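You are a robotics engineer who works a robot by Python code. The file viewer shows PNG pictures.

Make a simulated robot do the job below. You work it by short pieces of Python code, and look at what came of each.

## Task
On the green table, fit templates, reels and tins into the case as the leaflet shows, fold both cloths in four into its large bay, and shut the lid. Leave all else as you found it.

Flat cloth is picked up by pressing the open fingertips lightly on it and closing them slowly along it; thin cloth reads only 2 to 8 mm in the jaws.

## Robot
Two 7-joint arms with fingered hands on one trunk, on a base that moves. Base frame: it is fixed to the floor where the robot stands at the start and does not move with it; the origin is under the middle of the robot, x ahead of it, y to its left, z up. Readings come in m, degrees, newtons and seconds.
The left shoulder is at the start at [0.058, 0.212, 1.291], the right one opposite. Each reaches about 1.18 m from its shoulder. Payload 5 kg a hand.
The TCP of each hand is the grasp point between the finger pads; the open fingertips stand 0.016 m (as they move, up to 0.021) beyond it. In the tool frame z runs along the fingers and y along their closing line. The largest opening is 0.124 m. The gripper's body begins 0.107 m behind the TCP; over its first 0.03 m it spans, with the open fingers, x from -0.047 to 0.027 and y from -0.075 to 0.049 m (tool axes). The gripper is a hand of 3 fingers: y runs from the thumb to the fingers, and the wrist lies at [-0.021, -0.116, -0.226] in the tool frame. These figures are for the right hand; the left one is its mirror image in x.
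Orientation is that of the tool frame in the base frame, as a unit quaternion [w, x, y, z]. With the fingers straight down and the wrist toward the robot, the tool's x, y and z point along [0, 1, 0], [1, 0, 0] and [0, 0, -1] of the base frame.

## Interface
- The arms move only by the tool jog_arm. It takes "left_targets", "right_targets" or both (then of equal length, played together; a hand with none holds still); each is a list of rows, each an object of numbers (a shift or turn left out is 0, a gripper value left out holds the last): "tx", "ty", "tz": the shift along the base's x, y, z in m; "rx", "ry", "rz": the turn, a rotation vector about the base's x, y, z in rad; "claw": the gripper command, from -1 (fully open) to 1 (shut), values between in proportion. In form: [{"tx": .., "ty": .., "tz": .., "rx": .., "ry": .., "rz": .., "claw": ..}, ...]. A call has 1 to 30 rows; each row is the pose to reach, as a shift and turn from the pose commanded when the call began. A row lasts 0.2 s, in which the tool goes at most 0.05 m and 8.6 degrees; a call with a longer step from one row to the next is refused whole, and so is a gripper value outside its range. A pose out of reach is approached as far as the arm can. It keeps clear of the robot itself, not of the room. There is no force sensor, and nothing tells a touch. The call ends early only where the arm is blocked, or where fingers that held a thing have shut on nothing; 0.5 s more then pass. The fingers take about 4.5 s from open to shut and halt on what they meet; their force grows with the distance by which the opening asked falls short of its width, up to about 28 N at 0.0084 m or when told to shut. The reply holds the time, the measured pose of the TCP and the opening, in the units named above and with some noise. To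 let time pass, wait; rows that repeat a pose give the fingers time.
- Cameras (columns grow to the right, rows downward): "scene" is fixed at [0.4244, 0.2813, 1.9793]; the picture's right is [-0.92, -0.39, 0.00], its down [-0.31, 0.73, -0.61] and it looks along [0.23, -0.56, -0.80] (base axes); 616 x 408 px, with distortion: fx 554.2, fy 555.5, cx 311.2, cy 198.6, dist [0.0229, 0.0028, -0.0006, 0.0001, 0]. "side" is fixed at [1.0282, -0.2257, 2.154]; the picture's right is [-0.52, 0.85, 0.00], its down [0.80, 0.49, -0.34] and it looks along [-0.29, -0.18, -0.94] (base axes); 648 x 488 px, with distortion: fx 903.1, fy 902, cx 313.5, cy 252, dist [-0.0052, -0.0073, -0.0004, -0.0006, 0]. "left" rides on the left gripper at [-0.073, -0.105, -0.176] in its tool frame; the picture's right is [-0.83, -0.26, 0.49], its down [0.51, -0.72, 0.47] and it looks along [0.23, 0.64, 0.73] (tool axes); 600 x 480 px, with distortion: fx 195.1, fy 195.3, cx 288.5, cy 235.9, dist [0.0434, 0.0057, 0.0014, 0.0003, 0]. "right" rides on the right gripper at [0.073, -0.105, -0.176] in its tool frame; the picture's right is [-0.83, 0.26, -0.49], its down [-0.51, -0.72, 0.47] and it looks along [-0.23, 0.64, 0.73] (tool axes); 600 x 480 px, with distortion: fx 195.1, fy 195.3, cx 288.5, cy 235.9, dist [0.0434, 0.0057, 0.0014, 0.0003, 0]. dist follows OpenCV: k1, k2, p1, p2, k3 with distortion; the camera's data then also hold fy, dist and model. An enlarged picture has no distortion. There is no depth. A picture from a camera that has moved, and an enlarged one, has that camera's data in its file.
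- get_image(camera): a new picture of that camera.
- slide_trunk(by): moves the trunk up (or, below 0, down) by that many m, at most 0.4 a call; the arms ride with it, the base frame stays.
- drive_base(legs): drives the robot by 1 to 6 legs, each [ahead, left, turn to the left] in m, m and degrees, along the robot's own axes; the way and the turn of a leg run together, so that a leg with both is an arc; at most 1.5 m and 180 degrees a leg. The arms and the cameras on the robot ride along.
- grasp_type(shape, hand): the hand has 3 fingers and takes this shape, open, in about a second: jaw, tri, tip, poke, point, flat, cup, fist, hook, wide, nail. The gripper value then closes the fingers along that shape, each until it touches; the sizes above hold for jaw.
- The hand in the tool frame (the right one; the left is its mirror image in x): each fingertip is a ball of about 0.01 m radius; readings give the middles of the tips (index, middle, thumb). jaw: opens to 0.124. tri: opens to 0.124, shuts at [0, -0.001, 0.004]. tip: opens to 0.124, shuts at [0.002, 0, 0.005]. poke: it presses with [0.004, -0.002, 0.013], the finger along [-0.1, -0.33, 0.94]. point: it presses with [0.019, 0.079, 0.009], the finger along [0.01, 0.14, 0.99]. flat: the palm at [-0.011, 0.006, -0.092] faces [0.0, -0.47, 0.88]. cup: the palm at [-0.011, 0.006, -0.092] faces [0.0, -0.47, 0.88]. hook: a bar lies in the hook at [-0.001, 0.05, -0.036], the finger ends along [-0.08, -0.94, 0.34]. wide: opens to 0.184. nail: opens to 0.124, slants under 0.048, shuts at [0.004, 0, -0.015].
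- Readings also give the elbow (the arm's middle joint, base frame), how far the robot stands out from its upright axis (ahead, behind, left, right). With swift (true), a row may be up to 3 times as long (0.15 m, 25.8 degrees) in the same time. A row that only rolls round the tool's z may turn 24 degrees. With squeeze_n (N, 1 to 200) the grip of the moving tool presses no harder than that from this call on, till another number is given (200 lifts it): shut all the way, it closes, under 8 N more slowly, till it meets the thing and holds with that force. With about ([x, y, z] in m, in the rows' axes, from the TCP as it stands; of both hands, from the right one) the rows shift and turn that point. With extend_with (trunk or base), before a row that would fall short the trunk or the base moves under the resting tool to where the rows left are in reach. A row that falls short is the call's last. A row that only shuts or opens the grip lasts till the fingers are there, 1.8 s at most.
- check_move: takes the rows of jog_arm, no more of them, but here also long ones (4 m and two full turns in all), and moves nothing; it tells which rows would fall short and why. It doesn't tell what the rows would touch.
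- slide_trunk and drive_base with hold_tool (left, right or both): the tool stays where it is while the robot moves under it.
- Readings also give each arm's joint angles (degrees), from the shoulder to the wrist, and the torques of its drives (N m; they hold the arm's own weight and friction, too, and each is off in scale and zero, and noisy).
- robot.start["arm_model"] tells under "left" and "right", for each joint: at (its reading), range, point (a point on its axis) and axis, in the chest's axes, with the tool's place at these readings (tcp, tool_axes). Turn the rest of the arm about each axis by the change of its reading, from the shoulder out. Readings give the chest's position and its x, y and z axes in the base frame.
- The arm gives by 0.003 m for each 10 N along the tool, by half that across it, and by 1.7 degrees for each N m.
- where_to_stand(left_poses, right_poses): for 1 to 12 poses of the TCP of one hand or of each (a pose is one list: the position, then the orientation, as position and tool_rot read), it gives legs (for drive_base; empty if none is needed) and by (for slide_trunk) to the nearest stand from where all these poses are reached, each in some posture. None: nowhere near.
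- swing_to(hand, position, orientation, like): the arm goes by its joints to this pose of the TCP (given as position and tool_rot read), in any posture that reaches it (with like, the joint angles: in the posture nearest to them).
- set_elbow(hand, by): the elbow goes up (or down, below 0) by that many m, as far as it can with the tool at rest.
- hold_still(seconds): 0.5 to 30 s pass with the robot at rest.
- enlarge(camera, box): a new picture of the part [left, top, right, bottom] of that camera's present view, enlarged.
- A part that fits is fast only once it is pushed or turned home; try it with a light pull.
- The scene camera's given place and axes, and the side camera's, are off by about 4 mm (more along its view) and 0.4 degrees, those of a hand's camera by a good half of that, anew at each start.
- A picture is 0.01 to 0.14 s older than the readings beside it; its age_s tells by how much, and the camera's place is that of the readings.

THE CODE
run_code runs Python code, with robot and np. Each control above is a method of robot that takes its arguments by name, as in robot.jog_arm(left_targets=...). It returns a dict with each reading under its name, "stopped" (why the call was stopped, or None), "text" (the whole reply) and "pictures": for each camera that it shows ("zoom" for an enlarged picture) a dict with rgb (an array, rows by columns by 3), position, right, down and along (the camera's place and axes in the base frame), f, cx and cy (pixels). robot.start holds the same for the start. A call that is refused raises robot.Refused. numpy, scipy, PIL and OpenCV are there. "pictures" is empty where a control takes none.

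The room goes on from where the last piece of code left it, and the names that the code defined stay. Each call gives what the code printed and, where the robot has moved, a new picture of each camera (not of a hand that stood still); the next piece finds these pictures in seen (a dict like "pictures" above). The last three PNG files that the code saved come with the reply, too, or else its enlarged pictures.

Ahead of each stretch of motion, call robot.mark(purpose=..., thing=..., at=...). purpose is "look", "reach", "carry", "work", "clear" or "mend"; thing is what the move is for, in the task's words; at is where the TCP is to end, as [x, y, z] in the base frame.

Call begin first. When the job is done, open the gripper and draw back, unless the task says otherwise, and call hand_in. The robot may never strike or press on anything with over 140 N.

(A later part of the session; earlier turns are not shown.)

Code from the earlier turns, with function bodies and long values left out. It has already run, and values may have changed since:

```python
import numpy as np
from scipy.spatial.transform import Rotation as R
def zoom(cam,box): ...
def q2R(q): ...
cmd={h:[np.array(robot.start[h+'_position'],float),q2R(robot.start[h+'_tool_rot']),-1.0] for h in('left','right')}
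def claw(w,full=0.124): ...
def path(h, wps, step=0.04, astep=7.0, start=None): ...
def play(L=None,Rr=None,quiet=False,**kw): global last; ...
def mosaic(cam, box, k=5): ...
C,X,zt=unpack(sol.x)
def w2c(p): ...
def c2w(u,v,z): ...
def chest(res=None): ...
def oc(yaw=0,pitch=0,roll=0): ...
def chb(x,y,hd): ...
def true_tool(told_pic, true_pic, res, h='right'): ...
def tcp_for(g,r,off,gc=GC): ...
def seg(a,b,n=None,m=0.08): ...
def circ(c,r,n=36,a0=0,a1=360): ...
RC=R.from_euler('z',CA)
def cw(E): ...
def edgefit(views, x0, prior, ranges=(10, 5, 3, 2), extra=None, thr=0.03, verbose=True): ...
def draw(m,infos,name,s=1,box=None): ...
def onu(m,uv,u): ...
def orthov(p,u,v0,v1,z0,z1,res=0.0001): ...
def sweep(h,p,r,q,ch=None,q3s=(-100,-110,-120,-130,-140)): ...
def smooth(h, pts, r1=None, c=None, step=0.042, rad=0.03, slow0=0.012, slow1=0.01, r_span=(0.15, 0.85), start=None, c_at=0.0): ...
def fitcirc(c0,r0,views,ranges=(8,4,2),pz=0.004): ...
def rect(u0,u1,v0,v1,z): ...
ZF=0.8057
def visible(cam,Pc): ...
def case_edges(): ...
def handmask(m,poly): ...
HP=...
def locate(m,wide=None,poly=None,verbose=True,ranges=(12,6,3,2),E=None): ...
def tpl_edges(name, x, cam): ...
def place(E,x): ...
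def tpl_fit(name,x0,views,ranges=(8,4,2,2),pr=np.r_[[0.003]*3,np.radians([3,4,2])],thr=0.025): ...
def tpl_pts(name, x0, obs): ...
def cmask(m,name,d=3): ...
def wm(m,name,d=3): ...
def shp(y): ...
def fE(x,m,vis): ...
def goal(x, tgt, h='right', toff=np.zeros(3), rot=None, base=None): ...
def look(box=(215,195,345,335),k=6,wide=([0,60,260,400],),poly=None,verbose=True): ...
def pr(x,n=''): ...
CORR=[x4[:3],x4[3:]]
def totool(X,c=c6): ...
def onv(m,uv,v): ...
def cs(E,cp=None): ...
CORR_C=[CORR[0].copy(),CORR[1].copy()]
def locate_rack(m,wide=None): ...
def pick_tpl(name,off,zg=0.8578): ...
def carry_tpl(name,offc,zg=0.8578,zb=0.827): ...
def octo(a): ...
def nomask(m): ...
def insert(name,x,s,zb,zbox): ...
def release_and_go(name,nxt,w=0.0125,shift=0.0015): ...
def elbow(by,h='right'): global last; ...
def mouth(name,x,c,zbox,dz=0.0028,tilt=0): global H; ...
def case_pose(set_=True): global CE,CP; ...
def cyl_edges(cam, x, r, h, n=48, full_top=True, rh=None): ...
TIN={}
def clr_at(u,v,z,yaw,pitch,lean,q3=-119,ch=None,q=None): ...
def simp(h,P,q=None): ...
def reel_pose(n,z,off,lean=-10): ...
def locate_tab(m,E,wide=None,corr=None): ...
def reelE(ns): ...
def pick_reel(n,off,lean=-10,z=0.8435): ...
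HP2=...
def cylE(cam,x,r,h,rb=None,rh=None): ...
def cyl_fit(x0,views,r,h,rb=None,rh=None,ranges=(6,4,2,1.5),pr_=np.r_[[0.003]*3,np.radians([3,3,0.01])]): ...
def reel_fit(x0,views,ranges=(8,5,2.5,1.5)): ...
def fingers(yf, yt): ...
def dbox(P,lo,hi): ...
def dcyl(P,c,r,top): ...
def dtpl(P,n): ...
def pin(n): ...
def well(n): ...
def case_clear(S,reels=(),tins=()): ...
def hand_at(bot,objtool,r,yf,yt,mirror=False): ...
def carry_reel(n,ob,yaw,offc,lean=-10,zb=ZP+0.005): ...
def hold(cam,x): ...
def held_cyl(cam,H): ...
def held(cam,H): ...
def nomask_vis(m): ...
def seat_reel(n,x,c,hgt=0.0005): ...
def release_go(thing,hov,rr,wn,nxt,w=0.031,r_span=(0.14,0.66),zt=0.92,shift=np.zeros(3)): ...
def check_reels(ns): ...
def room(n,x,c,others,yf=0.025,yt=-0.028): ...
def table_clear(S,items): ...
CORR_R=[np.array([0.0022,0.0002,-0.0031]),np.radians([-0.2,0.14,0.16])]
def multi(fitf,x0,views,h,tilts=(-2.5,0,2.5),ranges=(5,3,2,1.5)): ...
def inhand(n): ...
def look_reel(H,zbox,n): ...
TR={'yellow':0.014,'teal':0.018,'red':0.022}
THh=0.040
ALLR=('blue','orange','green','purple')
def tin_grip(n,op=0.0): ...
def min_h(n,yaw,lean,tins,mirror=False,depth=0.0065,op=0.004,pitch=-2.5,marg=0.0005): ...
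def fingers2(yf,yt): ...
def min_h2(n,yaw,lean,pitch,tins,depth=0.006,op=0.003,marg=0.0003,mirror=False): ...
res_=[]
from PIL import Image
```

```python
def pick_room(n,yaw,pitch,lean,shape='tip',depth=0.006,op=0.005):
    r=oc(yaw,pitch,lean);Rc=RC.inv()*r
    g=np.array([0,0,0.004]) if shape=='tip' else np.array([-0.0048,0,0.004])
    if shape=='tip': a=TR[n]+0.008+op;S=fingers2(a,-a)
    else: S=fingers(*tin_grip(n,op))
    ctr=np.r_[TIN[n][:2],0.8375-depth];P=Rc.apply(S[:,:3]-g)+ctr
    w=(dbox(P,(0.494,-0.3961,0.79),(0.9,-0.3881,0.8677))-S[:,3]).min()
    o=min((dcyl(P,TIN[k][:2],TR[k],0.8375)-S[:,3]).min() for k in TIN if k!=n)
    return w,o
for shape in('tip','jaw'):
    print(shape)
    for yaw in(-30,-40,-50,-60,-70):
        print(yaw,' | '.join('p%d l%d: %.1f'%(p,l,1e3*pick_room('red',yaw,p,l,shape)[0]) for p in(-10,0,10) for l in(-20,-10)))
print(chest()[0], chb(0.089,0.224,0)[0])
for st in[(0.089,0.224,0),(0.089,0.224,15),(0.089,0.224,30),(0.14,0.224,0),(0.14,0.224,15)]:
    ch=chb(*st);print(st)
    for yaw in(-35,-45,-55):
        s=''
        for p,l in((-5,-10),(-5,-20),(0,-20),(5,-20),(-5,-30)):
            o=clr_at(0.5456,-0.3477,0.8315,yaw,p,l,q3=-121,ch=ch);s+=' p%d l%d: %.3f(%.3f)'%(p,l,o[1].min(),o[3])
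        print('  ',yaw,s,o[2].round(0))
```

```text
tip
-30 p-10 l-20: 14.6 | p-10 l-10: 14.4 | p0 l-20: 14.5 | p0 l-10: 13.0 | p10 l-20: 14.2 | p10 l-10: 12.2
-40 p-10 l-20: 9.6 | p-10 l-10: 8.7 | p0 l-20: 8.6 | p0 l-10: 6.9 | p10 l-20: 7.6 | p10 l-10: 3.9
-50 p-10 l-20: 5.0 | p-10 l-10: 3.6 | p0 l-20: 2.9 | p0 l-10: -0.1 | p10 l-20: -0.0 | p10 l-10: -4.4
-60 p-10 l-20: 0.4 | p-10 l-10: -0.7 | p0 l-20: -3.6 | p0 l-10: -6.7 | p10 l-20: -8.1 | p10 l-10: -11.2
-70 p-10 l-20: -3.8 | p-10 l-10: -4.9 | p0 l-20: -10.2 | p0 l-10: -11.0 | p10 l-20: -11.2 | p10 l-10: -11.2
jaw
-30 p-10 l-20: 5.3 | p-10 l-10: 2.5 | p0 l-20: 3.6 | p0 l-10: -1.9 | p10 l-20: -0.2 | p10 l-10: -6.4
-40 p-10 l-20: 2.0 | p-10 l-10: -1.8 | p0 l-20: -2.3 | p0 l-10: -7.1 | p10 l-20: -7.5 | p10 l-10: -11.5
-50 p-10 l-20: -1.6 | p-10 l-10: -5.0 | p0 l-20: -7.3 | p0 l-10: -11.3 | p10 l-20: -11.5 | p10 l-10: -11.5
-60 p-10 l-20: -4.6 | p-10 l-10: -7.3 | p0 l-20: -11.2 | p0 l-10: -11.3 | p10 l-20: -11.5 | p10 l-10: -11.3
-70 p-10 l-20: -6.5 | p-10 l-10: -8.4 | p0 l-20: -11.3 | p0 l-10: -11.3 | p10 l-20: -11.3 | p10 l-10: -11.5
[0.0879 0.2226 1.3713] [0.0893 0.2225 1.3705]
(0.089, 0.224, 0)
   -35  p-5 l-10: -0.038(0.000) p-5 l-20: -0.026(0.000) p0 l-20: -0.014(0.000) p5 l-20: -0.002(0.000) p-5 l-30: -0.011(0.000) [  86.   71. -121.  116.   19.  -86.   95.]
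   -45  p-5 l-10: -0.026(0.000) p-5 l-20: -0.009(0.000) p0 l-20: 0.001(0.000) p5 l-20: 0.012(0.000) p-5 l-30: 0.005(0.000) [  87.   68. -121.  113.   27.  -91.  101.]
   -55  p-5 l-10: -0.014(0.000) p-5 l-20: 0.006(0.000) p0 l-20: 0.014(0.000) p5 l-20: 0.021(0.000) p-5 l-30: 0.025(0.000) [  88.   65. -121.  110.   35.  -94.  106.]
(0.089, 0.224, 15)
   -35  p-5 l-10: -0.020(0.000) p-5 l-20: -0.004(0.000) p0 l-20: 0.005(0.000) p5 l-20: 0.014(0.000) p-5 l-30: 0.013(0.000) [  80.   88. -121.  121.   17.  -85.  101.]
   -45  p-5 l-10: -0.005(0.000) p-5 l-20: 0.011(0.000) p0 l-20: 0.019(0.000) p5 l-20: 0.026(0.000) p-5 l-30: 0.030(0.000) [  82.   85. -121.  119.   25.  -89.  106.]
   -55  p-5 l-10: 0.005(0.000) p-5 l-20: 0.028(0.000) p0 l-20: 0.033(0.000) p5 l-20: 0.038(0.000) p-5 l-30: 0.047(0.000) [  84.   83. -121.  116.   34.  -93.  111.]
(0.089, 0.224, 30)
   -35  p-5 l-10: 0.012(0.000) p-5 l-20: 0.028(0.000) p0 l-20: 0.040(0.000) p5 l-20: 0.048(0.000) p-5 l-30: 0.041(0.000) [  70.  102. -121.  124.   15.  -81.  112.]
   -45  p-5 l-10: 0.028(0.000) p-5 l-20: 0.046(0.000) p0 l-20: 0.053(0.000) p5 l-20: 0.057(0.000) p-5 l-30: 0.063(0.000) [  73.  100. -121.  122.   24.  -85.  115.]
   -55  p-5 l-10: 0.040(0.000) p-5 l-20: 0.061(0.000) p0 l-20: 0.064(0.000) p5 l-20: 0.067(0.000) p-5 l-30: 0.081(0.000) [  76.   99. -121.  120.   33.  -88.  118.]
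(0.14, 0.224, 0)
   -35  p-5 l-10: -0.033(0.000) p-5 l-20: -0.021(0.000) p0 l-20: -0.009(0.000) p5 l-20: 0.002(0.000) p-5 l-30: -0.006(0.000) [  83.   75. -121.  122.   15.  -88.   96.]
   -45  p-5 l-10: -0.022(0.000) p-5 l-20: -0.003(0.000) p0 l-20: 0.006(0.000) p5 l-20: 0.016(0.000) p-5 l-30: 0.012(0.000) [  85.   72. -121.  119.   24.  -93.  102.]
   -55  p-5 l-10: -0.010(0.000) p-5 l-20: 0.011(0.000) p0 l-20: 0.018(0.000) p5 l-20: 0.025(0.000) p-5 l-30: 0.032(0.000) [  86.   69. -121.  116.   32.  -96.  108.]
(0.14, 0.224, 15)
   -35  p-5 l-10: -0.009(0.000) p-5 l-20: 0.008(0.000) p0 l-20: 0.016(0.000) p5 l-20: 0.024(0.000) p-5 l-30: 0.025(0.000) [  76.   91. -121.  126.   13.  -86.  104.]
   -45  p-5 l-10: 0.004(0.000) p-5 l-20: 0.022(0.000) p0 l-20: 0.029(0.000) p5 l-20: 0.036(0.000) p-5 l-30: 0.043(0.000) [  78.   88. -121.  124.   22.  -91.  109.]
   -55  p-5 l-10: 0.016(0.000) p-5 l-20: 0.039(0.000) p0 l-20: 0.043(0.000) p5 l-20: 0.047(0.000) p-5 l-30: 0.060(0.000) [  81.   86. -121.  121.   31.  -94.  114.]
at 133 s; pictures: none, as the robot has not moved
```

```python
for l in(-5,-10,-15,-20,-25,-30,-40):
  for p in(-10,-5,0,5):
    best=min(((min_h2('red',y,l,p,['teal'])+(y,)) for y in range(-60,1,5)),key=lambda t:t[0])
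    ys=[y for y in range(-75,-20,5) if pick_room('red',y,p,l)[0]>0.003]
    y=min(ys) if ys else None
    cl=[clr_at(0.5456,-0.3477,0.8315,y,p,l,q3=-121,ch=chb(0.089,0.224,hd))[1].min().round(3) for hd in(0,15,30)] if ys else None
    by=min(((min_h2('yellow',y_,l,p,['teal'])+(y_,)) for y_ in range(-80,31,5)),key=lambda t:t[0])
    print('lean',l,'pitch',p,'red place',best,'pick yaw',y,cl,'| yellow',by)
```

```text
lean -5 pitch -10 red place (np.float64(0.021), 'r_green', -40) pick yaw -45 [np.float64(-0.046), np.float64(-0.026), np.float64(-0.001)] | yellow (np.float64(0.01), 'left', 30)
lean -5 pitch -5 red place (np.float64(0.018000000000000002), 'right', -40) pick yaw -45 [np.float64(-0.034), np.float64(-0.017), np.float64(0.016)] | yellow (np.float64(0.01), 'left', 25)
lean -5 pitch 0 red place (np.float64(0.023), 'right', -40) pick yaw -40 [np.float64(-0.029), np.float64(-0.013), np.float64(0.023)] | yellow (np.float64(0.014), 'left', 25)
lean -5 pitch 5 red place (np.float64(0.028), 'right', -40) pick yaw -40 [np.float64(-0.016), np.float64(-0.003), np.float64(0.03)] | yellow (np.float64(0.018000000000000002), 'left', 25)
lean -10 pitch -10 red place (np.float64(0.02), 'r_green', -40) pick yaw -50 [np.float64(-0.032), np.float64(-0.008), np.float64(0.02)] | yellow (np.float64(0.012), 'left', 30)
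lean -10 pitch -5 red place (np.float64(0.017), 'far', -40) pick yaw -45 [np.float64(-0.026), np.float64(-0.005), np.float64(0.028)] | yellow (np.float64(0.013000000000000001), 'left', 25)
lean -10 pitch 0 red place (np.float64(0.022), 'far', -40) pick yaw -45 [np.float64(-0.016), np.float64(0.003), np.float64(0.034)] | yellow (np.float64(0.015), 'far', 20)
lean -10 pitch 5 red place (np.float64(0.027), 'far', -40) pick yaw -40 [np.float64(-0.009), np.float64(0.007), np.float64(0.037)] | yellow (np.float64(0.021), 'far', -35)
lean -15 pitch -10 red place (np.float64(0.018000000000000002), 'r_green', -40) pick yaw -50 [np.float64(-0.021), np.float64(0.002), np.float64(0.032)] | yellow (np.float64(0.015), 'left', 30)
lean -15 pitch -5 red place (np.float64(0.019), 'far', -40) pick yaw -50 [np.float64(-0.011), np.float64(0.009), np.float64(0.044)] | yellow (np.float64(0.015), 'left', 25)
lean -15 pitch 0 red place (np.float64(0.024), 'far', -40) pick yaw -45 [np.float64(-0.008), np.float64(0.01), np.float64(0.043)] | yellow (np.float64(0.016), 'left', 20)
lean -15 pitch 5 red place (np.float64(0.028), 'far', -40) pick yaw -45 [np.float64(0.002), np.float64(0.017), np.float64(0.05)] | yellow (np.float64(0.02), 'left', 20)
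lean -20 pitch -10 red place (np.float64(0.017), 'r_green', -40) pick yaw -50 [np.float64(-0.01), np.float64(0.014), np.float64(0.043)] | yellow (np.float64(0.017), 'left', 30)
lean -20 pitch -5 red place (np.float64(0.021), 'far', -40) pick yaw -50 [np.float64(-0.001), np.float64(0.02), np.float64(0.053)] | yellow (np.float64(0.017), 'left', 25)
lean -20 pitch 0 red place (np.float64(0.025), 'far', -40) pick yaw -45 [np.float64(0.001), np.float64(0.019), np.float64(0.053)] | yellow (np.float64(0.017), 'r_blue', 15)
lean -20 pitch 5 red place (np.float64(0.029), 'far', -40) pick yaw -45 [np.float64(0.012), np.float64(0.026), np.float64(0.057)] | yellow (np.float64(0.022), 'left', 20)
lean -25 pitch -10 red place (np.float64(0.017), 'far', -40) pick yaw -55 [np.float64(0.008), np.float64(0.032), np.float64(0.065)] | yellow (np.float64(0.019), 'left', 30)
lean -25 pitch -5 red place (np.float64(0.022), 'far', -40) pick yaw -50 [np.float64(0.006), np.float64(0.029), np.float64(0.063)] | yellow (np.float64(0.02), 'left', -20)
lean -25 pitch 0 red place (np.float64(0.026000000000000002), 'far', -40) pick yaw -50 [np.float64(0.015), np.float64(0.035), np.float64(0.067)] | yellow (np.float64(0.018000000000000002), 'r_blue', 15)
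lean -25 pitch 5 red place (np.float64(0.03), 'far', -40) pick yaw -45 [np.float64(0.017), np.float64(0.035), np.float64(0.065)] | yellow (np.float64(0.023), 'far', 15)
lean -30 pitch -10 red place (np.float64(0.019), 'far', -40) pick yaw -55 [np.float64(0.018), np.float64(0.043), np.float64(0.075)] | yellow (np.float64(0.021), 'left', 30)
lean -30 pitch -5 red place (np.float64(0.023), 'far', -40) pick yaw -50 [np.float64(0.015), np.float64(0.038), np.float64(0.072)] | yellow (np.float64(0.021), 'far', -15)
lean -30 pitch 0 red place (np.float64(0.027), 'far', -40) pick yaw -50 [np.float64(0.023), np.float64(0.043), np.float64(0.077)] | yellow (np.float64(0.02), 'left', 15)
lean -30 pitch 5 red place (np.float64(0.031), 'far', -40) pick yaw -50 [np.float64(0.03), np.float64(0.049), np.float64(0.081)] | yellow (np.float64(0.024), 'left', 15)
lean -40 pitch -10 red place (np.float64(0.021), 'far', -40) pick yaw -55 [np.float64(0.033), np.float64(0.063), np.float64(0.092)] | yellow (np.float64(0.024), 'r_blue', 30)
lean -40 pitch -5 red place (np.float64(0.025), 'far', -40) pick yaw -50 [np.float64(0.029), np.float64(0.057), np.float64(0.089)] | yellow (np.float64(0.023), 'far', -10)
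lean -40 pitch 0 red place (np.float64(0.029), 'far', -40) pick yaw -50 [np.float64(0.035), np.float64(0.061), np.float64(0.095)] | yellow (np.float64(0.023), 'left', 10)
lean -40 pitch 5 red place (np.float64(0.033), 'far', -40) pick yaw -50 [np.float64(0.042), np.float64(0.065), np.float64(0.099)] | yellow (np.float64(0.026000000000000002), 'left', 10)
at 133 s; pictures: none, as the robot has not moved
```

```python
for l in(-10,-15,-20,-25):
    for y in(-60,-70,-80,-90):
        a=clr_at(0.5329,-0.2715,0.830,y,-2,l,q3=-119);w=well('teal')
        b=clr_at(w[0],w[1],0.838,y,-2,l,q3=-119,q=[92,65,-117,66,83,-18,9])
        print(l,y,'pick',a[1].round(3),a[2].round(0),'| place',b[1].round(3),b[2].round(0),round(b[3],4),min_h2('teal',y,l,-2,[],depth=0.008,op=0.004),min_h('teal',y,l,[]))
```

```text
-10 -60 pick [0.107 0.    0.269 0.163] [  86.   69. -119.  120.   31.  -87.  123.] | place [0.122 0.097 0.071 0.169] [  91.   46. -119.   55.   58.  -56.   87.] 0.0 (np.float64(0.003), 'far') (np.float64(0.018000000000000002), 'far')
-10 -70 pick [0.113 0.012 0.266 0.163] [  87.   67. -119.  118.   38.  -90.  131.] | place [0.118 0.095 0.067 0.168] [  90.   43. -119.   50.   62.  -62.   91.] 0.0 (np.float64(0.0), '') (np.float64(0.01), 'far')
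-10 -80 pick [0.12  0.025 0.263 0.163] [  88.   65. -119.  116.   45.  -93.  138.] | place [0.115 0.093 0.064 0.167] [  89.   39. -119.   43.   67.  -67.   95.] 0.0 (np.float64(0.0), '') (np.float64(0.0), '')
-10 -90 pick [0.126 0.039 0.26  0.163] [  89.   64. -119.  113.   53.  -95.  144.] | place [0.112 0.086 0.061 0.165] [  87.   35. -119.   34.   73.  -71.   97.] 0.0 (np.float64(0.0), '') (np.float64(0.0), '')
-15 -60 pick [0.115 0.01  0.266 0.16 ] [  87.   67. -119.  119.   35.  -90.  121.] | place [0.127 0.095 0.075 0.165] [  90.   43. -119.   52.   59.  -60.   83.] 0.0 (np.float64(0.007), 'far') (np.float64(0.021), 'far')
-15 -70 pick [0.122 0.024 0.262 0.16 ] [  88.   65. -119.  116.   42.  -93.  128.] | place [0.122 0.093 0.07  0.164] [  89.   40. -119.   45.   64.  -65.   86.] 0.0001 (np.float64(0.0), '') (np.float64(0.014), 'far')
-15 -80 pick [0.128 0.038 0.26  0.16 ] [  89.   63. -119.  113.   49.  -95.  134.] | place [0.116 0.086 0.065 0.163] [  87.   35. -119.   36.   70.  -70.   88.] 0.0001 (np.float64(0.0), '') (np.float64(0.005), 'far')
-15 -90 pick [0.133 0.048 0.258 0.16 ] [  90.   62. -119.  110.   57.  -96.  141.] | place [0.112 0.078 0.061 0.159] [  84.   28. -119.   20.   77.  -73.   86.] 0.0 (np.float64(0.0), '') (np.float64(0.0), '')
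-20 -60 pick [0.124 0.02  0.262 0.155] [  87.   64. -119.  117.   38.  -94.  118.] | place [0.132 0.093 0.08  0.16 ] [  89.   40. -119.   47.   60.  -63.   79.] 0.0 (np.float64(0.012), 'far') (np.float64(0.023), 'far')
-20 -70 pick [0.131 0.035 0.26  0.156] [  88.   62. -119.  114.   46.  -96.  125.] | place [0.125 0.087 0.073 0.159] [  88.   36. -119.   38.   66.  -68.   81.] 0.0 (np.float64(0.004), 'far') (np.float64(0.019), 'far')
-20 -80 pick [0.137 0.046 0.258 0.156] [  89.   61. -119.  111.   53.  -97.  131.] | place [0.118 0.079 0.066 0.156] [  85.   29. -119.   24.   73.  -72.   80.] 0.0 (np.float64(0.0), '') (np.float64(0.011), 'far')
-20 -90 pick [0.141 0.057 0.257 0.156] [  90.   60. -119.  107.   61.  -98.  137.] | place [0.118 0.079 0.067 0.16 ] [  84.   27. -119.   18.   77.  -77.   83.] 0.0173 (np.float64(0.0), '') (np.float64(0.0), '')
-25 -60 pick [0.133 0.031 0.26  0.149] [  87.   62. -119.  114.   41.  -97.  116.] | place [0.136 0.087 0.083 0.153] [  88.   37. -119.   42.   61.  -66.   75.] 0.0 (np.float64(0.015), 'far') (np.float64(0.026000000000000002), 'far')
-25 -70 pick [0.14  0.044 0.259 0.149] [  88.   60. -119.  111.   49.  -99.  122.] | place [0.128 0.08  0.075 0.151] [  85.   31. -119.   30.   68.  -70.   74.] 0.0 (np.float64(0.009000000000000001), 'far') (np.float64(0.022), 'far')
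-25 -80 pick [0.146 0.056 0.258 0.15 ] [  89.   59. -119.  108.   57. -100.  128.] | place [0.124 0.078 0.072 0.152] [  83.   26. -119.   17.   74.  -75.   74.] 0.0112 (np.float64(0.0), '') (np.float64(0.016), 'far')
-25 -90 pick [0.15  0.065 0.256 0.15 ] [  90.   58. -119.  104.   64. -100.  133.] | place [0.124 0.079 0.073 0.158] [  83.   25. -119.   14.   77.  -81.   78.] 0.0335 (np.float64(0.0), '') (np.float64(0.007), 'far')
at 133 s; pictures: none, as the robot has not moved
```

```python
GT=np.array([0.0005,0,0.004])
rr=oc(-88,-2,-14);offR=np.array([0.0015,0,-0.0026])
hov=tcp_for(c2w(0.5329,-0.2715,0.895),rr,offR,GT)
ok=release_go('purple reel',hov,rr,0.124,'teal tin',w=0.030,r_span=(0.2,0.82),zt=0.93)
print(ok)
```

```text
sim right clear [0.079 0.054 0.039 0.206] at [ 1 20  0  0] of 21 margin 10 j6 err 0.0001 q [  89.   67. -111.  118.   55. -104.  137.]
right pos [ 0.8349 -0.4808  0.872 ] err [-0.0002  0.      0.0003] rot err [-0.1 -0.  -0.1] open 0.028 elbow [0.3319, -0.4109, 1.321] q [92.3, 65.4, -117.4, 65.5, 82.7, -17.8, 9.3]
t 134.8 stopped None
[[0.0082, 0.0251, 0.006], [-0.0173, 0.0239, 0.0047], [0.0, -0.0255, 0.0041]]
right pos [ 0.5476 -0.2375  0.9017] err [-0.0003 -0.0002  0.0001] rot err [-0.1  0.   0.1] open 0.1183 elbow [0.3171, -0.4181, 1.3161] q [90.0, 67.5, -111.3, 118.0, 55.3, -103.7, 136.9]
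t 139.5 stopped None
[[0.1129 0.0541 0.2744 0.2223]]
True
at 140 s; pictures: scene, right, side
```

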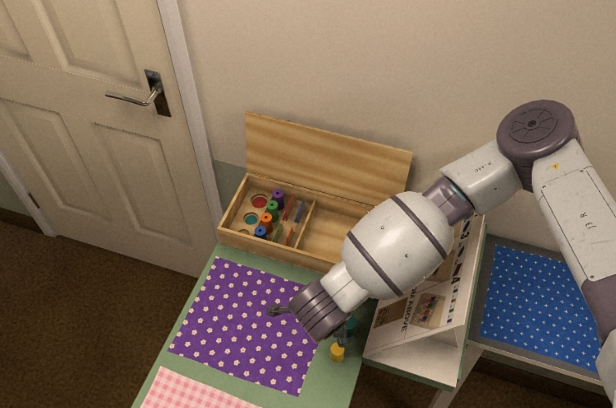

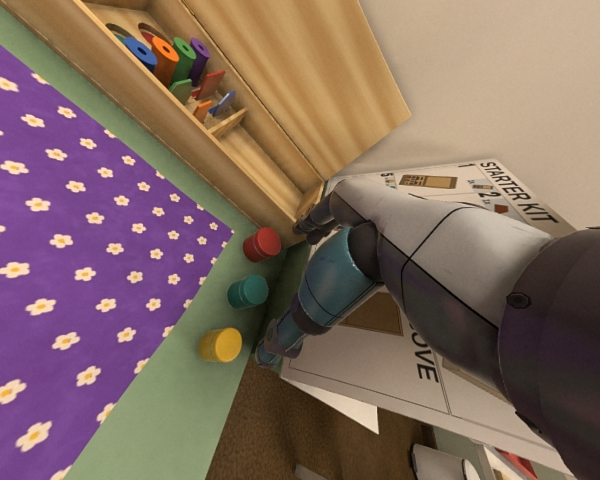

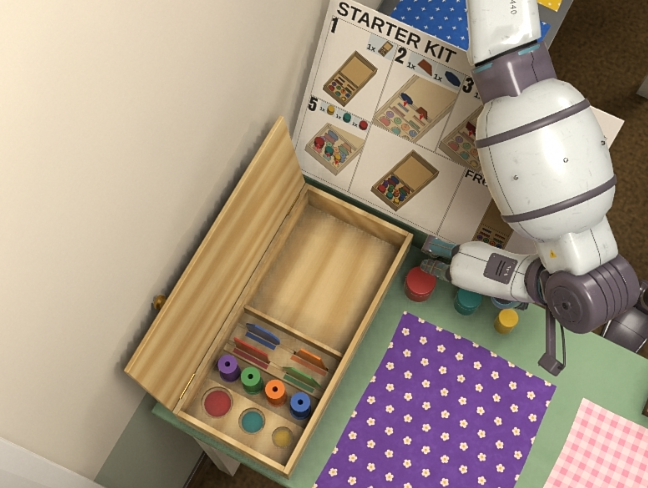

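```python
a,zc=check_reels(['purple','green','orange','blue'])
robot.mark(purpose='reach',thing='teal tin',at=tcp_for(c2w(0.5329,-0.2715,0.829),rr,offR,GT).tolist())
res=robot.grasp_type(shape='tip',hand='right');print(res['text'])
keep=[cmd['right'][0].copy(),cmd['right'][1]];last=res;cmd['right'][2]=-1.0
print(res['right_position'],keep[0])
z1=zoom('right',[180,150,400,380]);Image.fromarray(z1['rgb']).save('/tmp/z1.png')
z2=zoom('side',[390,210,550,350]);Image.fromarray(z2['rgb']).save('/tmp/z2.png')
```

```text
edges 593/644 rms 0.21 px
case shift [-0.0013  0.0003] turn 0.14
purple top [ 0.8017 -0.541   0.8601  0.0039] off pin [-0.0003  0.0007 -0.0003]
green top [ 0.802  -0.5024  0.86    0.0039] off pin [ 0.0002 -0.0009 -0.0004]
orange top [ 0.8017 -0.4619  0.8599  0.0039] off pin [-0.     -0.0007 -0.0005]
blue top [ 0.801  -0.4206  0.8599  0.0039] off pin [-0.0006  0.0004 -0.0005]
t: 140.4
left_position: [0.6562, 0.4741, 1.1103]
left_tool_rot: [0.0, 0.707, 0.707, 0.0]
left_opening: 0.1235
left_shape: jaw
left_fingertips: [[-0.0088, 0.071, 0.0037], [0.0165, 0.0727, 0.0053], [0.0005, -0.072, 0.0017]]
left_joint angles: [56.8, 63.0, -44.7, 132.5, 48.1, -86.2, 57.0]
left_joint torques: [18.16, 7.07, 14.24, 1.71, -1.29, 1.25, 0.73]
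left_elbow: [0.3001, 0.8491, 1.2211]
right_position: [0.5476, -0.2376, 0.9015]
right_tool_rot: [0.024, 0.991, 0.047, -0.121]
right_opening: 0.119
right_shape: tip
right_fingertips: [[-0.0003, 0.0712, 0.0037], [-0.0133, -0.0039, -0.0547], [-0.0003, -0.0723, 0.0019]]
right_joint angles: [90.0, 67.5, -111.3, 118.0, 55.4, -103.7, 136.9]
right_joint torques: [25.45, 3.24, 13.65, 3.47, -0.43, -1.27, -0.02]
right_elbow: [0.3171, -0.4181, 1.3161]
trunk travel left (down, up): [-0.55, 0.013]
robot x, y, heading: [0.089, 0.2242, -0.2]
stands out: [0.66, 0.26, 0.72, 0.73]
chest position: [0.0887, 0.2226, 1.3701]
chest axes: [[0.9843, 0.0005, -0.1767], [-0.0005, 1.0, 0.0], [0.1767, 0.0001, 0.9843]]
[0.5476, -0.2376, 0.9015] [ 0.5479 -0.2373  0.9016]
at 140 s; pictures: scene, side, b.png, z1.png, z2.png
```

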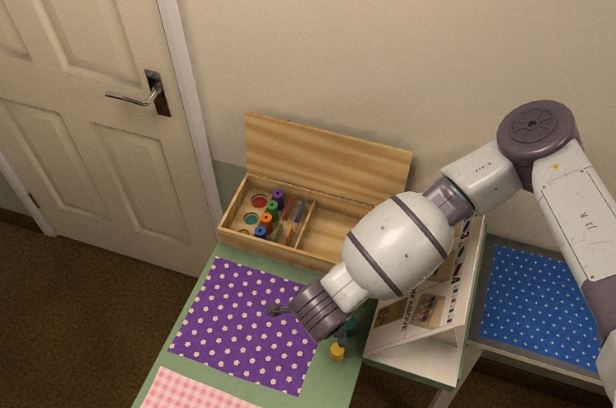

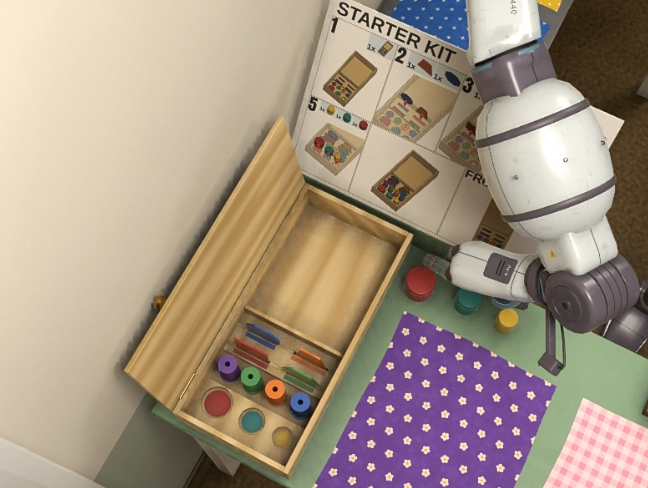

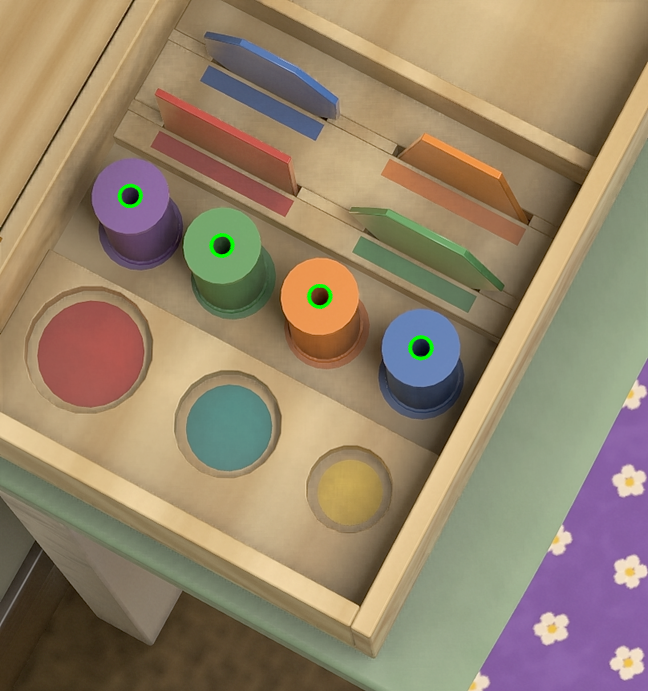

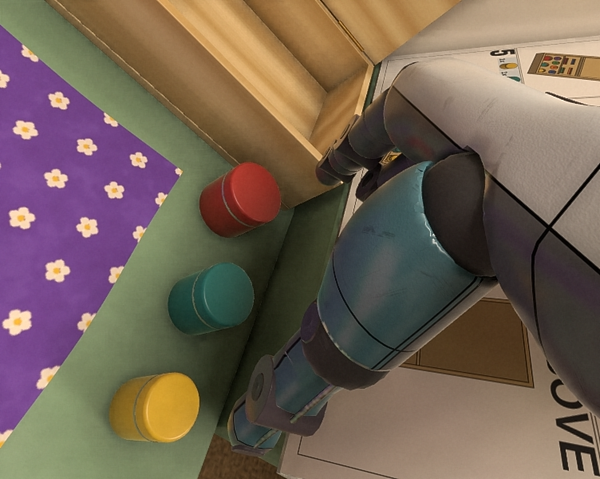

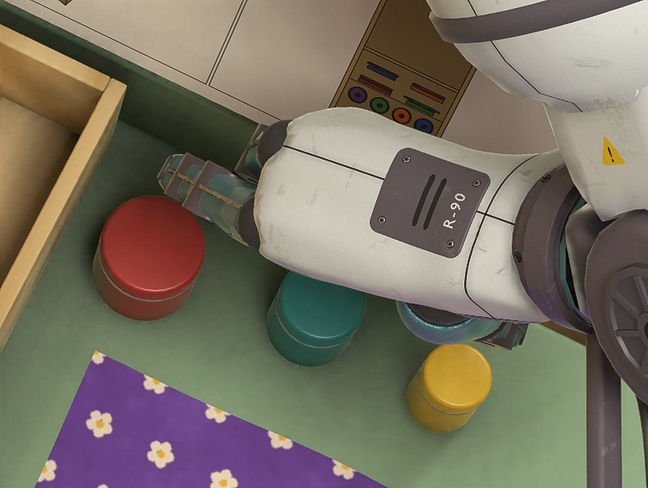

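```python
print(HP,HP2,CORR_R,CORR_C)
m=mosaic('right',[170,190,320,380],6);m['read']=dict(last)
W=[zoom('right',[0,60,260,400]),zoom('right',[0,240,240,480])]
HPT=[(250,480),(250,340),(275,310),(300,260),(292,220),(330,175),(600,200),(600,480)]
CORR[0],CORR[1]=CORR_R
c,x,inf=locate(m,W,poly=HPT)
pt,rt=true_tool(m,c,m['read']);print('toff',pt-m['read']['right_position'],np.degrees((rt*q2R(last['right_tool_rot']).inv()).as_rotvec()))
c['mask']=m['mask'];c['tool']=(pt,rt);c['toff']=pt-m['read']['right_position'];infs=[inf];XT={}
for n in TIN:
    x0=np.r_[TIN[n][:2],0.7975,0,0,0]
    xx,info=cyl_fit(x0,[c,wm(C['sd'],n if n!='teal' else 'teal',4)] if False else [c],TR[n],0.04,pr_=np.r_[0.003,0.003,0.0002,np.radians([.01,.01,0.01])]);XT[n]=xx;infs.append(info[0]);print(n,xx[:2]-TIN[n][:2])
draw(c,infs,'a.png')
```

```text
[[-0.065   0.1802]
 [-0.065   0.2903]
 [-0.0354  0.3326]
 [ 0.0408  0.3495]
 [ 0.117   0.4088]
 [ 0.2017  0.4045]
 [ 0.4853  0.2479]
 [ 0.8975  0.705 ]
 [ 0.8975 -0.1838]
 [ 0.3456 -0.3108]
 [ 0.2609 -0.2896]
 [ 0.2059 -0.2177]
 [ 0.0324 -0.0145]
 [-0.0184  0.0617]] [[-0.0794  0.2922]
 [-0.0794  0.3517]
 [-0.0564  0.3856]
 [ 0.0582  0.4154]
 [ 0.1347  0.4578]
 [ 0.2281  0.4366]
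 [ 0.4872  0.2412]
 [ 0.6359  0.5385]
 [ 0.6359 -0.107 ]
 [ 0.0667 -0.107 ]
 [ 0.037  -0.0221]
 [-0.0267  0.0544]
 [-0.0522  0.1308]
 [-0.0335  0.1665]
 [-0.0097  0.1631]
 [ 0.0243  0.1427]
 [ 0.0582  0.158 ]
 [ 0.0778  0.1903]
 [ 0.0667  0.2455]
 [-0.0225  0.2455]
 [-0.0649  0.2667]] [array([ 0.0022,  0.0002, -0.0031]), array([-0.0035,  0.0024,  0.0028])] [array([-0.0001, -0.0028, -0.0036]), array([-0.0075,  0.0069,  0.0028])]
 edges 0/217 rms -1.00 px
 flowers 56 cam corr [ 0.0023 -0.0015 -0.0031] [-0.08  0.07  0.17] sd [0.0002 0.0003 0.0001] [0.06  0.044 0.011]
toff [ 0.0025 -0.002  -0.0028] [-0.0824  0.0695  0.1707]
 edges 60/126 rms 0.54 px
 pose [ 0.5455 -0.3477  0.7976] [-0.  0. -0.] sd [0.0001 0.0002 0.0002] [0.01 0.01 0.01]
red [-0.0001 -0.0001]
 edges 48/126 rms 0.64 px
 pose [ 0.5333 -0.2712  0.7975] [-0.  0.  0.] sd [0.0001 0.0001 0.0002] [0.01 0.01 0.01]
teal [0.0004 0.0003]
 edges 54/126 rms 0.66 px
 pose [ 0.5375 -0.2048  0.7975] [0. 0. 0.] sd [0.0001 0.0001 0.0002] [0.01 0.01 0.01]
yellow [0.0004 0.0001]
at 140 s; pictures: a.png
```

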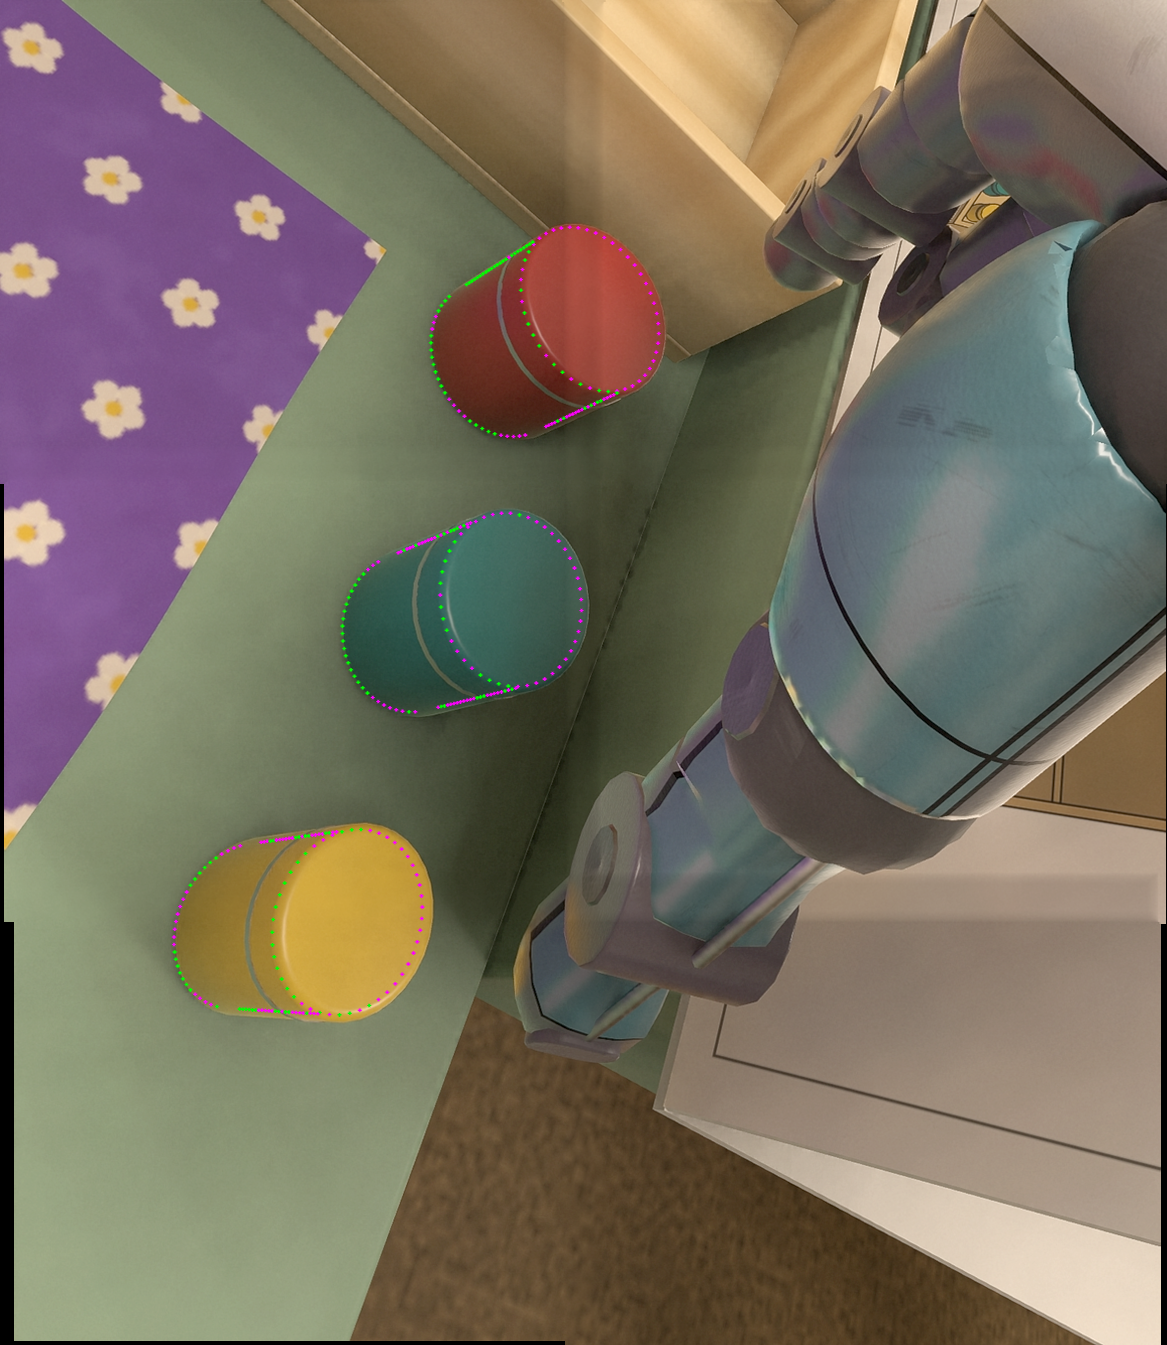

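```python
im=Image.fromarray(c['rgb']).crop((330,200,690,740)).resize((900,1350),Image.LANCZOS);im.save('/tmp/z1.png')
```

```text
at 140 s; pictures: z1.png
```

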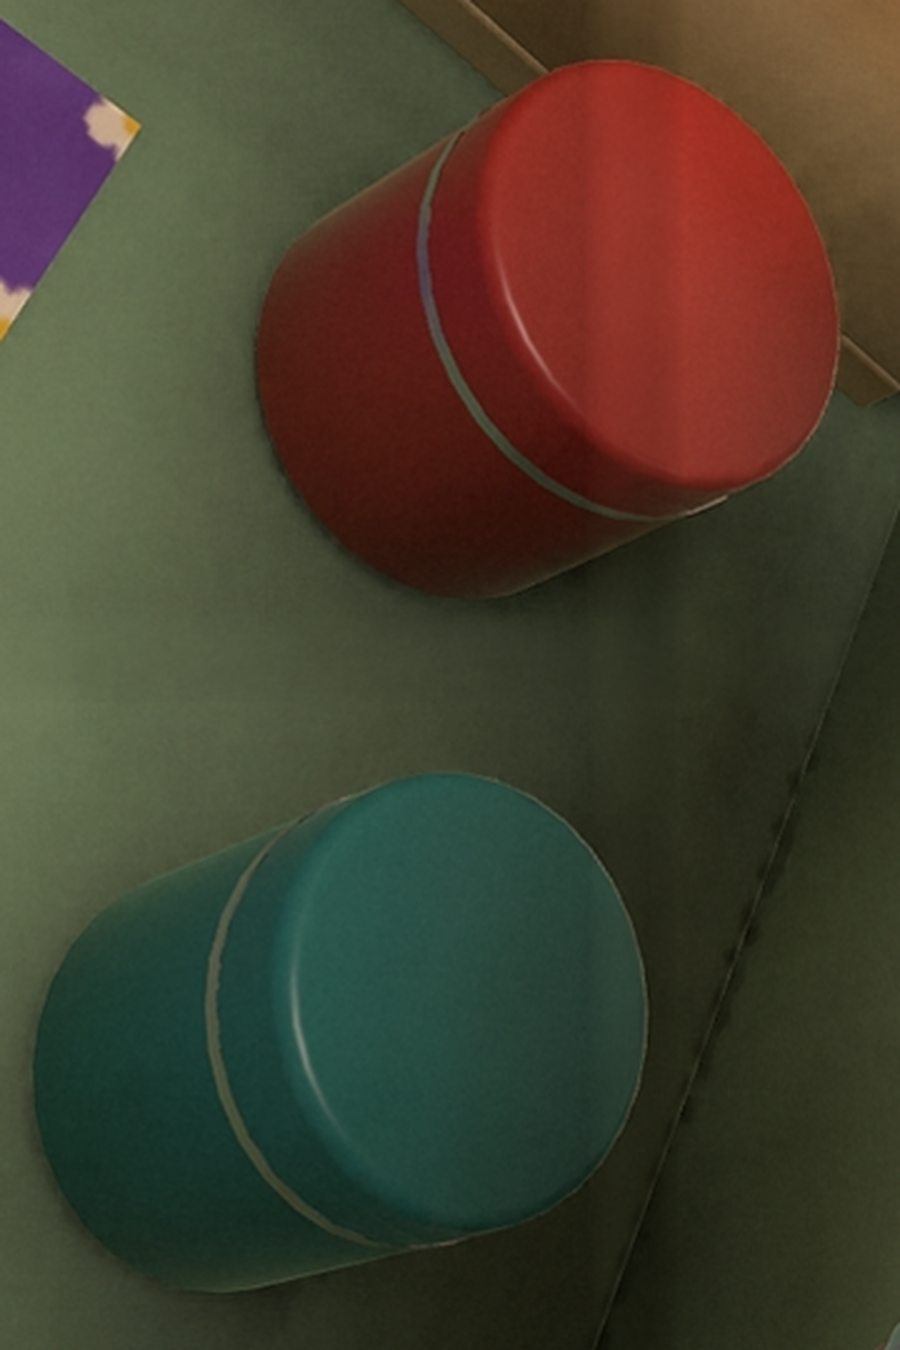

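```python
def tinE(cam,x,rb,rt_,h,rs=None):
    rs=rs or rb
    Q=R.from_rotvec(x[3:6]);o=Q.inv().apply(w2c(cam['position'])-x[:3]);az=np.arctan2(o[1],o[0]);hw=np.arccos(min(0.99,rb/np.hypot(o[0],o[1])));A,Hw=np.degrees(az),np.degrees(hw)
    E=[circ((0,0,h),rt_,36,A+Hw+8,A+360-Hw-4),circ((0,0,0),rb,30,A-Hw+8,A+Hw-4)]
    for s in(-1,1):
        a=az+s*hw;E.append(seg((rs*np.cos(a),rs*np.sin(a),0.004),(rs*np.cos(a),rs*np.sin(a),0.026),16,0))
    return np.vstack(E)
c.pop('mask',None);TS={}
for n in TIN:
    def fn(m): return lambda y:(m,cw(place(tinE(m,np.r_[XT[n][:2],0.7975,0,0,0],y[2],y[3],y[4],y[5]),np.r_[y[:2],0.7975,0,0,0])))
    vs=[(m_,fn(m_)) for m_ in(c,C['sd'],C['sc'])]
    y,sd_,info=edgefit(vs,np.r_[XT[n][:2],TR[n],TR[n],0.0415,TR[n]],np.r_[0.002,0.002,0.001,0.001,0.002,0.001],(5,3,2,1.5),thr=0.015)
    print(n,y,sd_);TS[n]=y;infs.append(info[0])
draw(c,infs[-3:],'a.png',box=[150,200,700,1050],s=1.3)
```

```text
edges 91/98 rms 0.48 px
 edges 79/98 rms 0.40 px
 edges 93/98 rms 0.47 px
red [ 0.545  -0.3478  0.0224  0.023   0.0409  0.0224] [0.     0.0001 0.0001 0.0001 0.0001 0.0001]
 edges 84/98 rms 0.53 px
 edges 84/98 rms 0.50 px
 edges 89/98 rms 0.54 px
teal [ 0.5328 -0.2714  0.0186  0.0184  0.0409  0.0188] [0.     0.     0.0001 0.0001 0.0002 0.    ]
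 edges 78/98 rms 0.50 px
 edges 86/98 rms 0.46 px
 edges 88/98 rms 0.39 px
yellow [ 0.5369 -0.205   0.0145  0.0149  0.0411  0.0148] [0.0001 0.     0.0001 0.0001 0.0002 0.    ]
at 140 s; pictures: a.png
```

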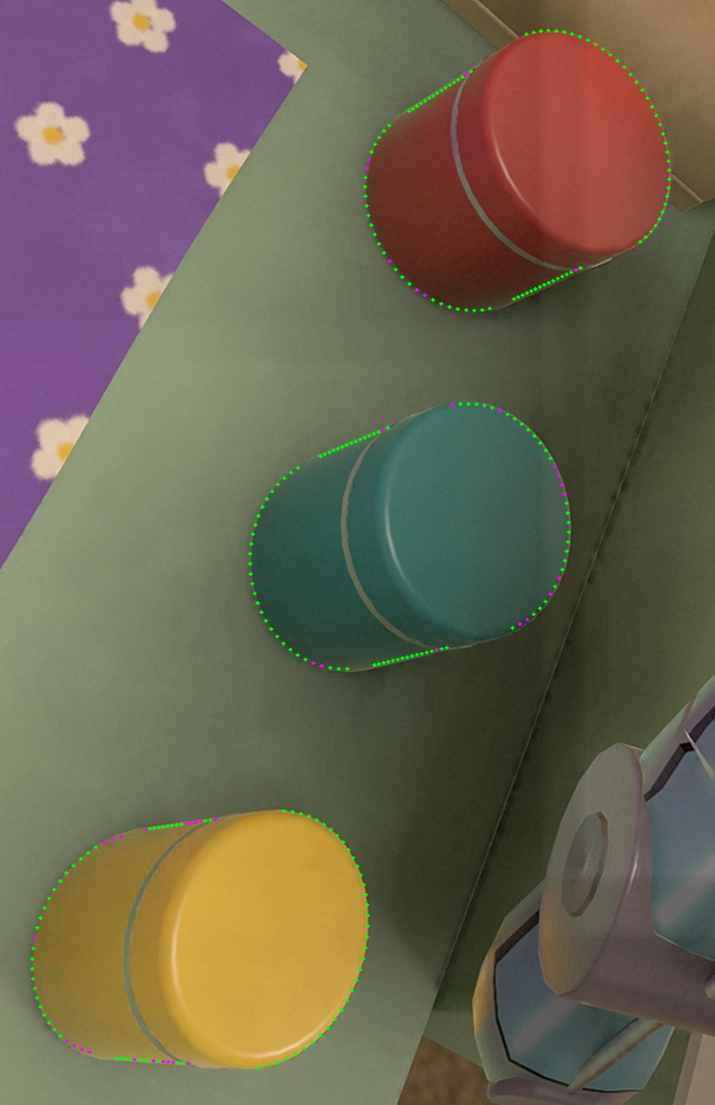

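```python
TR={'yellow':0.0148,'teal':0.0188,'red':0.0228};THh=0.042
for n in TIN: TIN[n][:2]=TS[n][:2]*0.5+XT[n][:2]*0.5
def cc2(S,tins):
    c_,k=case_clear(S,ALLR,())
    for n in tins:
        d=(dcyl(S[:,:3],well(n),TR[n],ZF+THh)-S[:,3]).min()
        if d<c_: c_,k=d,'n_'+n
    return c_,k
def pinch(n,yaw,pitch,lean,off=0.0,dmin=0.005,op=0.002):
    # returns finger spheres relative to the tin's bottom centre (case axes), and the bottom in the tool frame
    Rc=RC.inv()*oc(yaw,pitch,lean);Rr_=TR[n]+0.009;ey=Rc.apply([0,1,0]);hy=np.hypot(*ey[:2]);side=np.array([-ey[1],ey[0],0])/hy
    a=np.sqrt(Rr_**2-off**2)/hy;F=Rc.apply([0,a,0.001]);T=Rc.apply([0,-a,-0.001])
    ctr=side*off+[0,0,THh-dmin-max(F[2],T[2])];S=fingers2(a+op,-a-op)
    return np.c_[Rc.apply(S[:,:3]-[0,0,0.004])+ctr,S[:,3]],np.array([0,0,0.004])-Rc.inv().apply(ctr)
def lowest(n,yaw,pitch,lean,off,tins,marg=0.0003,**k):
    S,_=pinch(n,yaw,pitch,lean,off,**k);kk='';lo,hi=-0.001,0.035
    for _ in range(6):
        h=(lo+hi)/2;c_,k_=cc2(S+np.r_[well(n)+[0,0,h],0],tins)
        if c_>marg: hi=h
        else: lo=h;kk=k_
    return hi,kk
import itertools,time
t0=time.time()
for n,tins,yaws in(('red',[],range(-65,-29,5)),('red',['teal'],range(-65,-29,5))):
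    out=[]
    for y,p,l,o in itertools.product(yaws,(-4,-8,-12,-16),(-10,-30),(0,0.004,0.008)):
        out.append((*lowest(n,y,p,l,o,tins),y,p,l,o))
    for p in(-4,-8,-12,-16):
        print(n,tins,'pitch',p,[ (lambda b:'%.0fmm %s y%d l%d o%.0f'%(b[0]*1e3,b[1],b[2],b[4],b[5]*1e3))(min([t for t in out if t[3]==p and t[5]==o and t[4]==l])) for o in(0,0.004,0.008) for l in(-10,-30)])
print(time.time()-t0)
```

```text
red [] pitch -4 ['18mm far y-40 l-10 o0', '23mm far y-40 l-30 o0', '19mm far y-45 l-10 o4', '24mm far y-45 l-30 o4', '20mm far y-50 l-10 o8', '23mm far y-55 l-30 o8']
red [] pitch -8 ['21mm r_green y-40 l-10 o0', '22mm far y-40 l-30 o0', '18mm far y-45 l-10 o4', '23mm far y-45 l-30 o4', '19mm far y-50 l-10 o8', '22mm far y-55 l-30 o8']
red [] pitch -12 ['27mm r_green y-40 l-10 o0', '22mm r_green y-40 l-30 o0', '15mm far y-45 l-10 o4', '22mm far y-45 l-30 o4', '18mm far y-50 l-10 o8', '21mm far y-55 l-30 o8']
red [] pitch -16 ['29mm r_green y-45 l-10 o0', '31mm r_green y-40 l-30 o0', '21mm r_green y-45 l-10 o4', '21mm far y-45 l-30 o4', '16mm far y-50 l-10 o8', '20mm far y-55 l-30 o8']
red ['teal'] pitch -4 ['18mm far y-40 l-10 o0', '23mm far y-40 l-30 o0', '19mm far y-45 l-10 o4', '24mm far y-45 l-30 o4', '20mm far y-50 l-10 o8', '23mm far y-55 l-30 o8']
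red ['teal'] pitch -8 ['21mm r_green y-40 l-10 o0', '22mm far y-40 l-30 o0', '18mm far y-45 l-10 o4', '23mm far y-45 l-30 o4', '19mm far y-50 l-10 o8', '22mm far y-55 l-30 o8']
red ['teal'] pitch -12 ['27mm r_green y-40 l-10 o0', '22mm r_green y-40 l-30 o0', '15mm far y-45 l-10 o4', '22mm far y-45 l-30 o4', '18mm far y-50 l-10 o8', '21mm far y-55 l-30 o8']
red ['teal'] pitch -16 ['29mm r_green y-45 l-10 o0', '31mm r_green y-40 l-30 o0', '21mm r_green y-45 l-10 o4', '21mm far y-45 l-30 o4', '16mm n_teal y-50 l-10 o8', '23mm n_teal y-50 l-30 o8']
1.0324547290802002
at 140 s; pictures: none, as the robot has not moved
```

```python
for l in(-10,-14):
    print('teal',l,[(y,'%.1f %s'%(1e3*cc2(pinch('teal',y,-2,l,0,0.007,0.003)[0]+np.r_[well('teal'),0],[])[0],cc2(pinch('teal',y,-2,l,0,0.007,0.003)[0]+np.r_[well('teal'),0],[])[1])) for y in(-55,-60,-65,-70,-75,-80)])
    print('teal after yellow',l,[(y,'%.0f %s'%(lambda t:(t[0]*1e3,t[1]))(lowest('teal',y,-2,l,0,['yellow'],dmin=0.006))) for y in(-55,-60,-65,-70,-75,-80)])
for tins in([],['teal']):
    out=[(*lowest('yellow',y,p,l,0,tins),y,p,l) for y,p,l in itertools.product(range(-90,51,5),(-10,-6,-2,2,6),(-20,-10,0,10))]
    out.sort(key=lambda t:t[0]);print(tins,['%.0f %s y%d p%d l%d'%(t[0]*1e3,*t[1:]) for t in out[:14]])
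    print('   lean-10',['%.0f %s y%d p%d'%(t[0]*1e3,*t[1:4]) for t in out if t[4]==-10][:10])
for l in(10,0,-10):
    print('yellow pick lean',l,[(y,clr_at(0.537,-0.205,0.833,y,-4,l,q3=-112)[1].min().round(3)) for y in(-60,-75,-90,-105)])
```

```text
teal -10 [(-55, '-2.1 far'), (-60, '0.2 far'), (-65, '2.8 far'), (-70, '5.7 far'), (-75, '8.7 far'), (-80, '11.7 far')]
teal after yellow -10 [(-55, '3 far'), (-60, '-0 '), (-65, '3 n_yellow'), (-70, '8 n_yellow'), (-75, '12 n_yellow'), (-80, '14 n_yellow')]
teal -14 [(-55, '-3.9 far'), (-60, '-1.8 far'), (-65, '0.7 far'), (-70, '3.5 far'), (-75, '6.1 far'), (-80, '9.1 far')]
teal after yellow -14 [(-55, '7 far'), (-60, '2 far'), (-65, '4 n_yellow'), (-70, '8 n_yellow'), (-75, '12 n_yellow'), (-80, '14 n_yellow')]
[] ['2 left y25 p-6 l0', '4 left y-35 p-2 l10', '5 far y30 p-6 l10', '6 r_blue y25 p-10 l0', '7 far y20 p-10 l10', '7 r_orange y25 p-10 l10', '7 r_orange y35 p-10 l10', '7 left y30 p-10 l0', '8 r_blue y-30 p-2 l10', '8 r_orange y30 p-10 l10', '9 far y-35 p2 l10', '9 far y25 p-6 l10', '9 left y35 p-6 l10', '9 left y30 p-6 l0']
   lean-10 ['11 r_blue y20 p-2', '11 r_blue y25 p-6', '12 left y25 p-2', '14 left y30 p-10', '15 r_blue y-20 p-6', '15 far y15 p-2', '15 left y-25 p-6', '15 left y30 p-6', '16 far y-25 p-2', '16 r_blue y20 p-6']
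['teal'] ['2 left y25 p-6 l0', '4 left y-35 p-2 l10', '5 far y30 p-6 l10', '6 r_blue y25 p-10 l0', '7 far y20 p-10 l10', '7 r_orange y25 p-10 l10', '7 r_orange y35 p-10 l10', '7 left y30 p-10 l0', '8 r_blue y-30 p-2 l10', '8 r_orange y30 p-10 l10', '9 far y-35 p2 l10', '9 far y25 p-6 l10', '9 left y35 p-6 l10', '9 left y30 p-6 l0']
   lean-10 ['11 r_blue y20 p-2', '11 r_blue y25 p-6', '12 left y25 p-2', '14 left y30 p-10', '15 r_blue y-20 p-6', '15 far y15 p-2', '15 left y-25 p-6', '15 left y30 p-6', '16 far y-25 p-2', '16 r_blue y20 p-6']
yellow pick lean 10 [(-60, np.float64(-0.048)), (-75, np.float64(-0.029)), (-90, np.float64(-0.008)), (-105, np.float64(0.02))]
yellow pick lean 0 [(-60, np.float64(-0.022)), (-75, np.float64(-0.003)), (-90, np.float64(0.018)), (-105, np.float64(0.037))]
yellow pick lean -10 [(-60, np.float64(0.001)), (-75, np.float64(0.021)), (-90, np.float64(0.04)), (-105, np.float64(0.052))]
at 140 s; pictures: none, as the robot has not moved
```

```python
GT=np.array([-0.0005,-0.0005,0.004]);offT=np.array([0.0025,-0.002,-0.0028])
rr=oc(-88,-2,-14);gp=tcp_for(c2w(*TIN['teal'][:2],0.8325),rr,offT,GT)
robot.mark(purpose='reach',thing='teal tin',at=gp.tolist())
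P=path('right',[dict(p=gp+[0,0,0.028],c=claw(0.052),n=6),dict(n=1)])
if simp('right',P):
    res=play(None,P);print(res['right_fingertips'])
    if res['right_opening']<0.06:
        res=play(None,path('right',[dict(p=gp,n=3)]));print(res['right_fingertips'])
```

```text
sim right clear [0.114 0.042 0.264 0.191] at [0 5 5 5] of 7 margin 12 j6 err 0.0000 q [  87.   66. -112.  116.   54. -101.  138.]
right pos [ 0.548  -0.2355  0.8674] err [-0.      0.      0.0003] rot err [-0.1  0.   0.1] open 0.0514 elbow [0.327, -0.4112, 1.3009] q [86.8, 65.7, -111.6, 115.5, 53.7, -101.3, 138.3]
t 142.4 stopped None
[[0.0, 0.0353, 0.0054], [-0.0118, -0.0039, -0.0571], [0.0004, -0.0367, 0.0036]]
right pos [ 0.5477 -0.2355  0.8388] err [-0.0003  0.     -0.0003] rot err [-0.1  0.1  0.1] open 0.0518 elbow [0.336, -0.4039, 1.2919] q [85.0, 63.9, -113.1, 113.0, 52.7, -98.8, 139.4]
t 143.5 stopped None
[[0.0003, 0.0362, 0.0054], [-0.0129, -0.0042, -0.0567], [0.0004, -0.0367, 0.0036]]
at 144 s; pictures: scene, right, side
```

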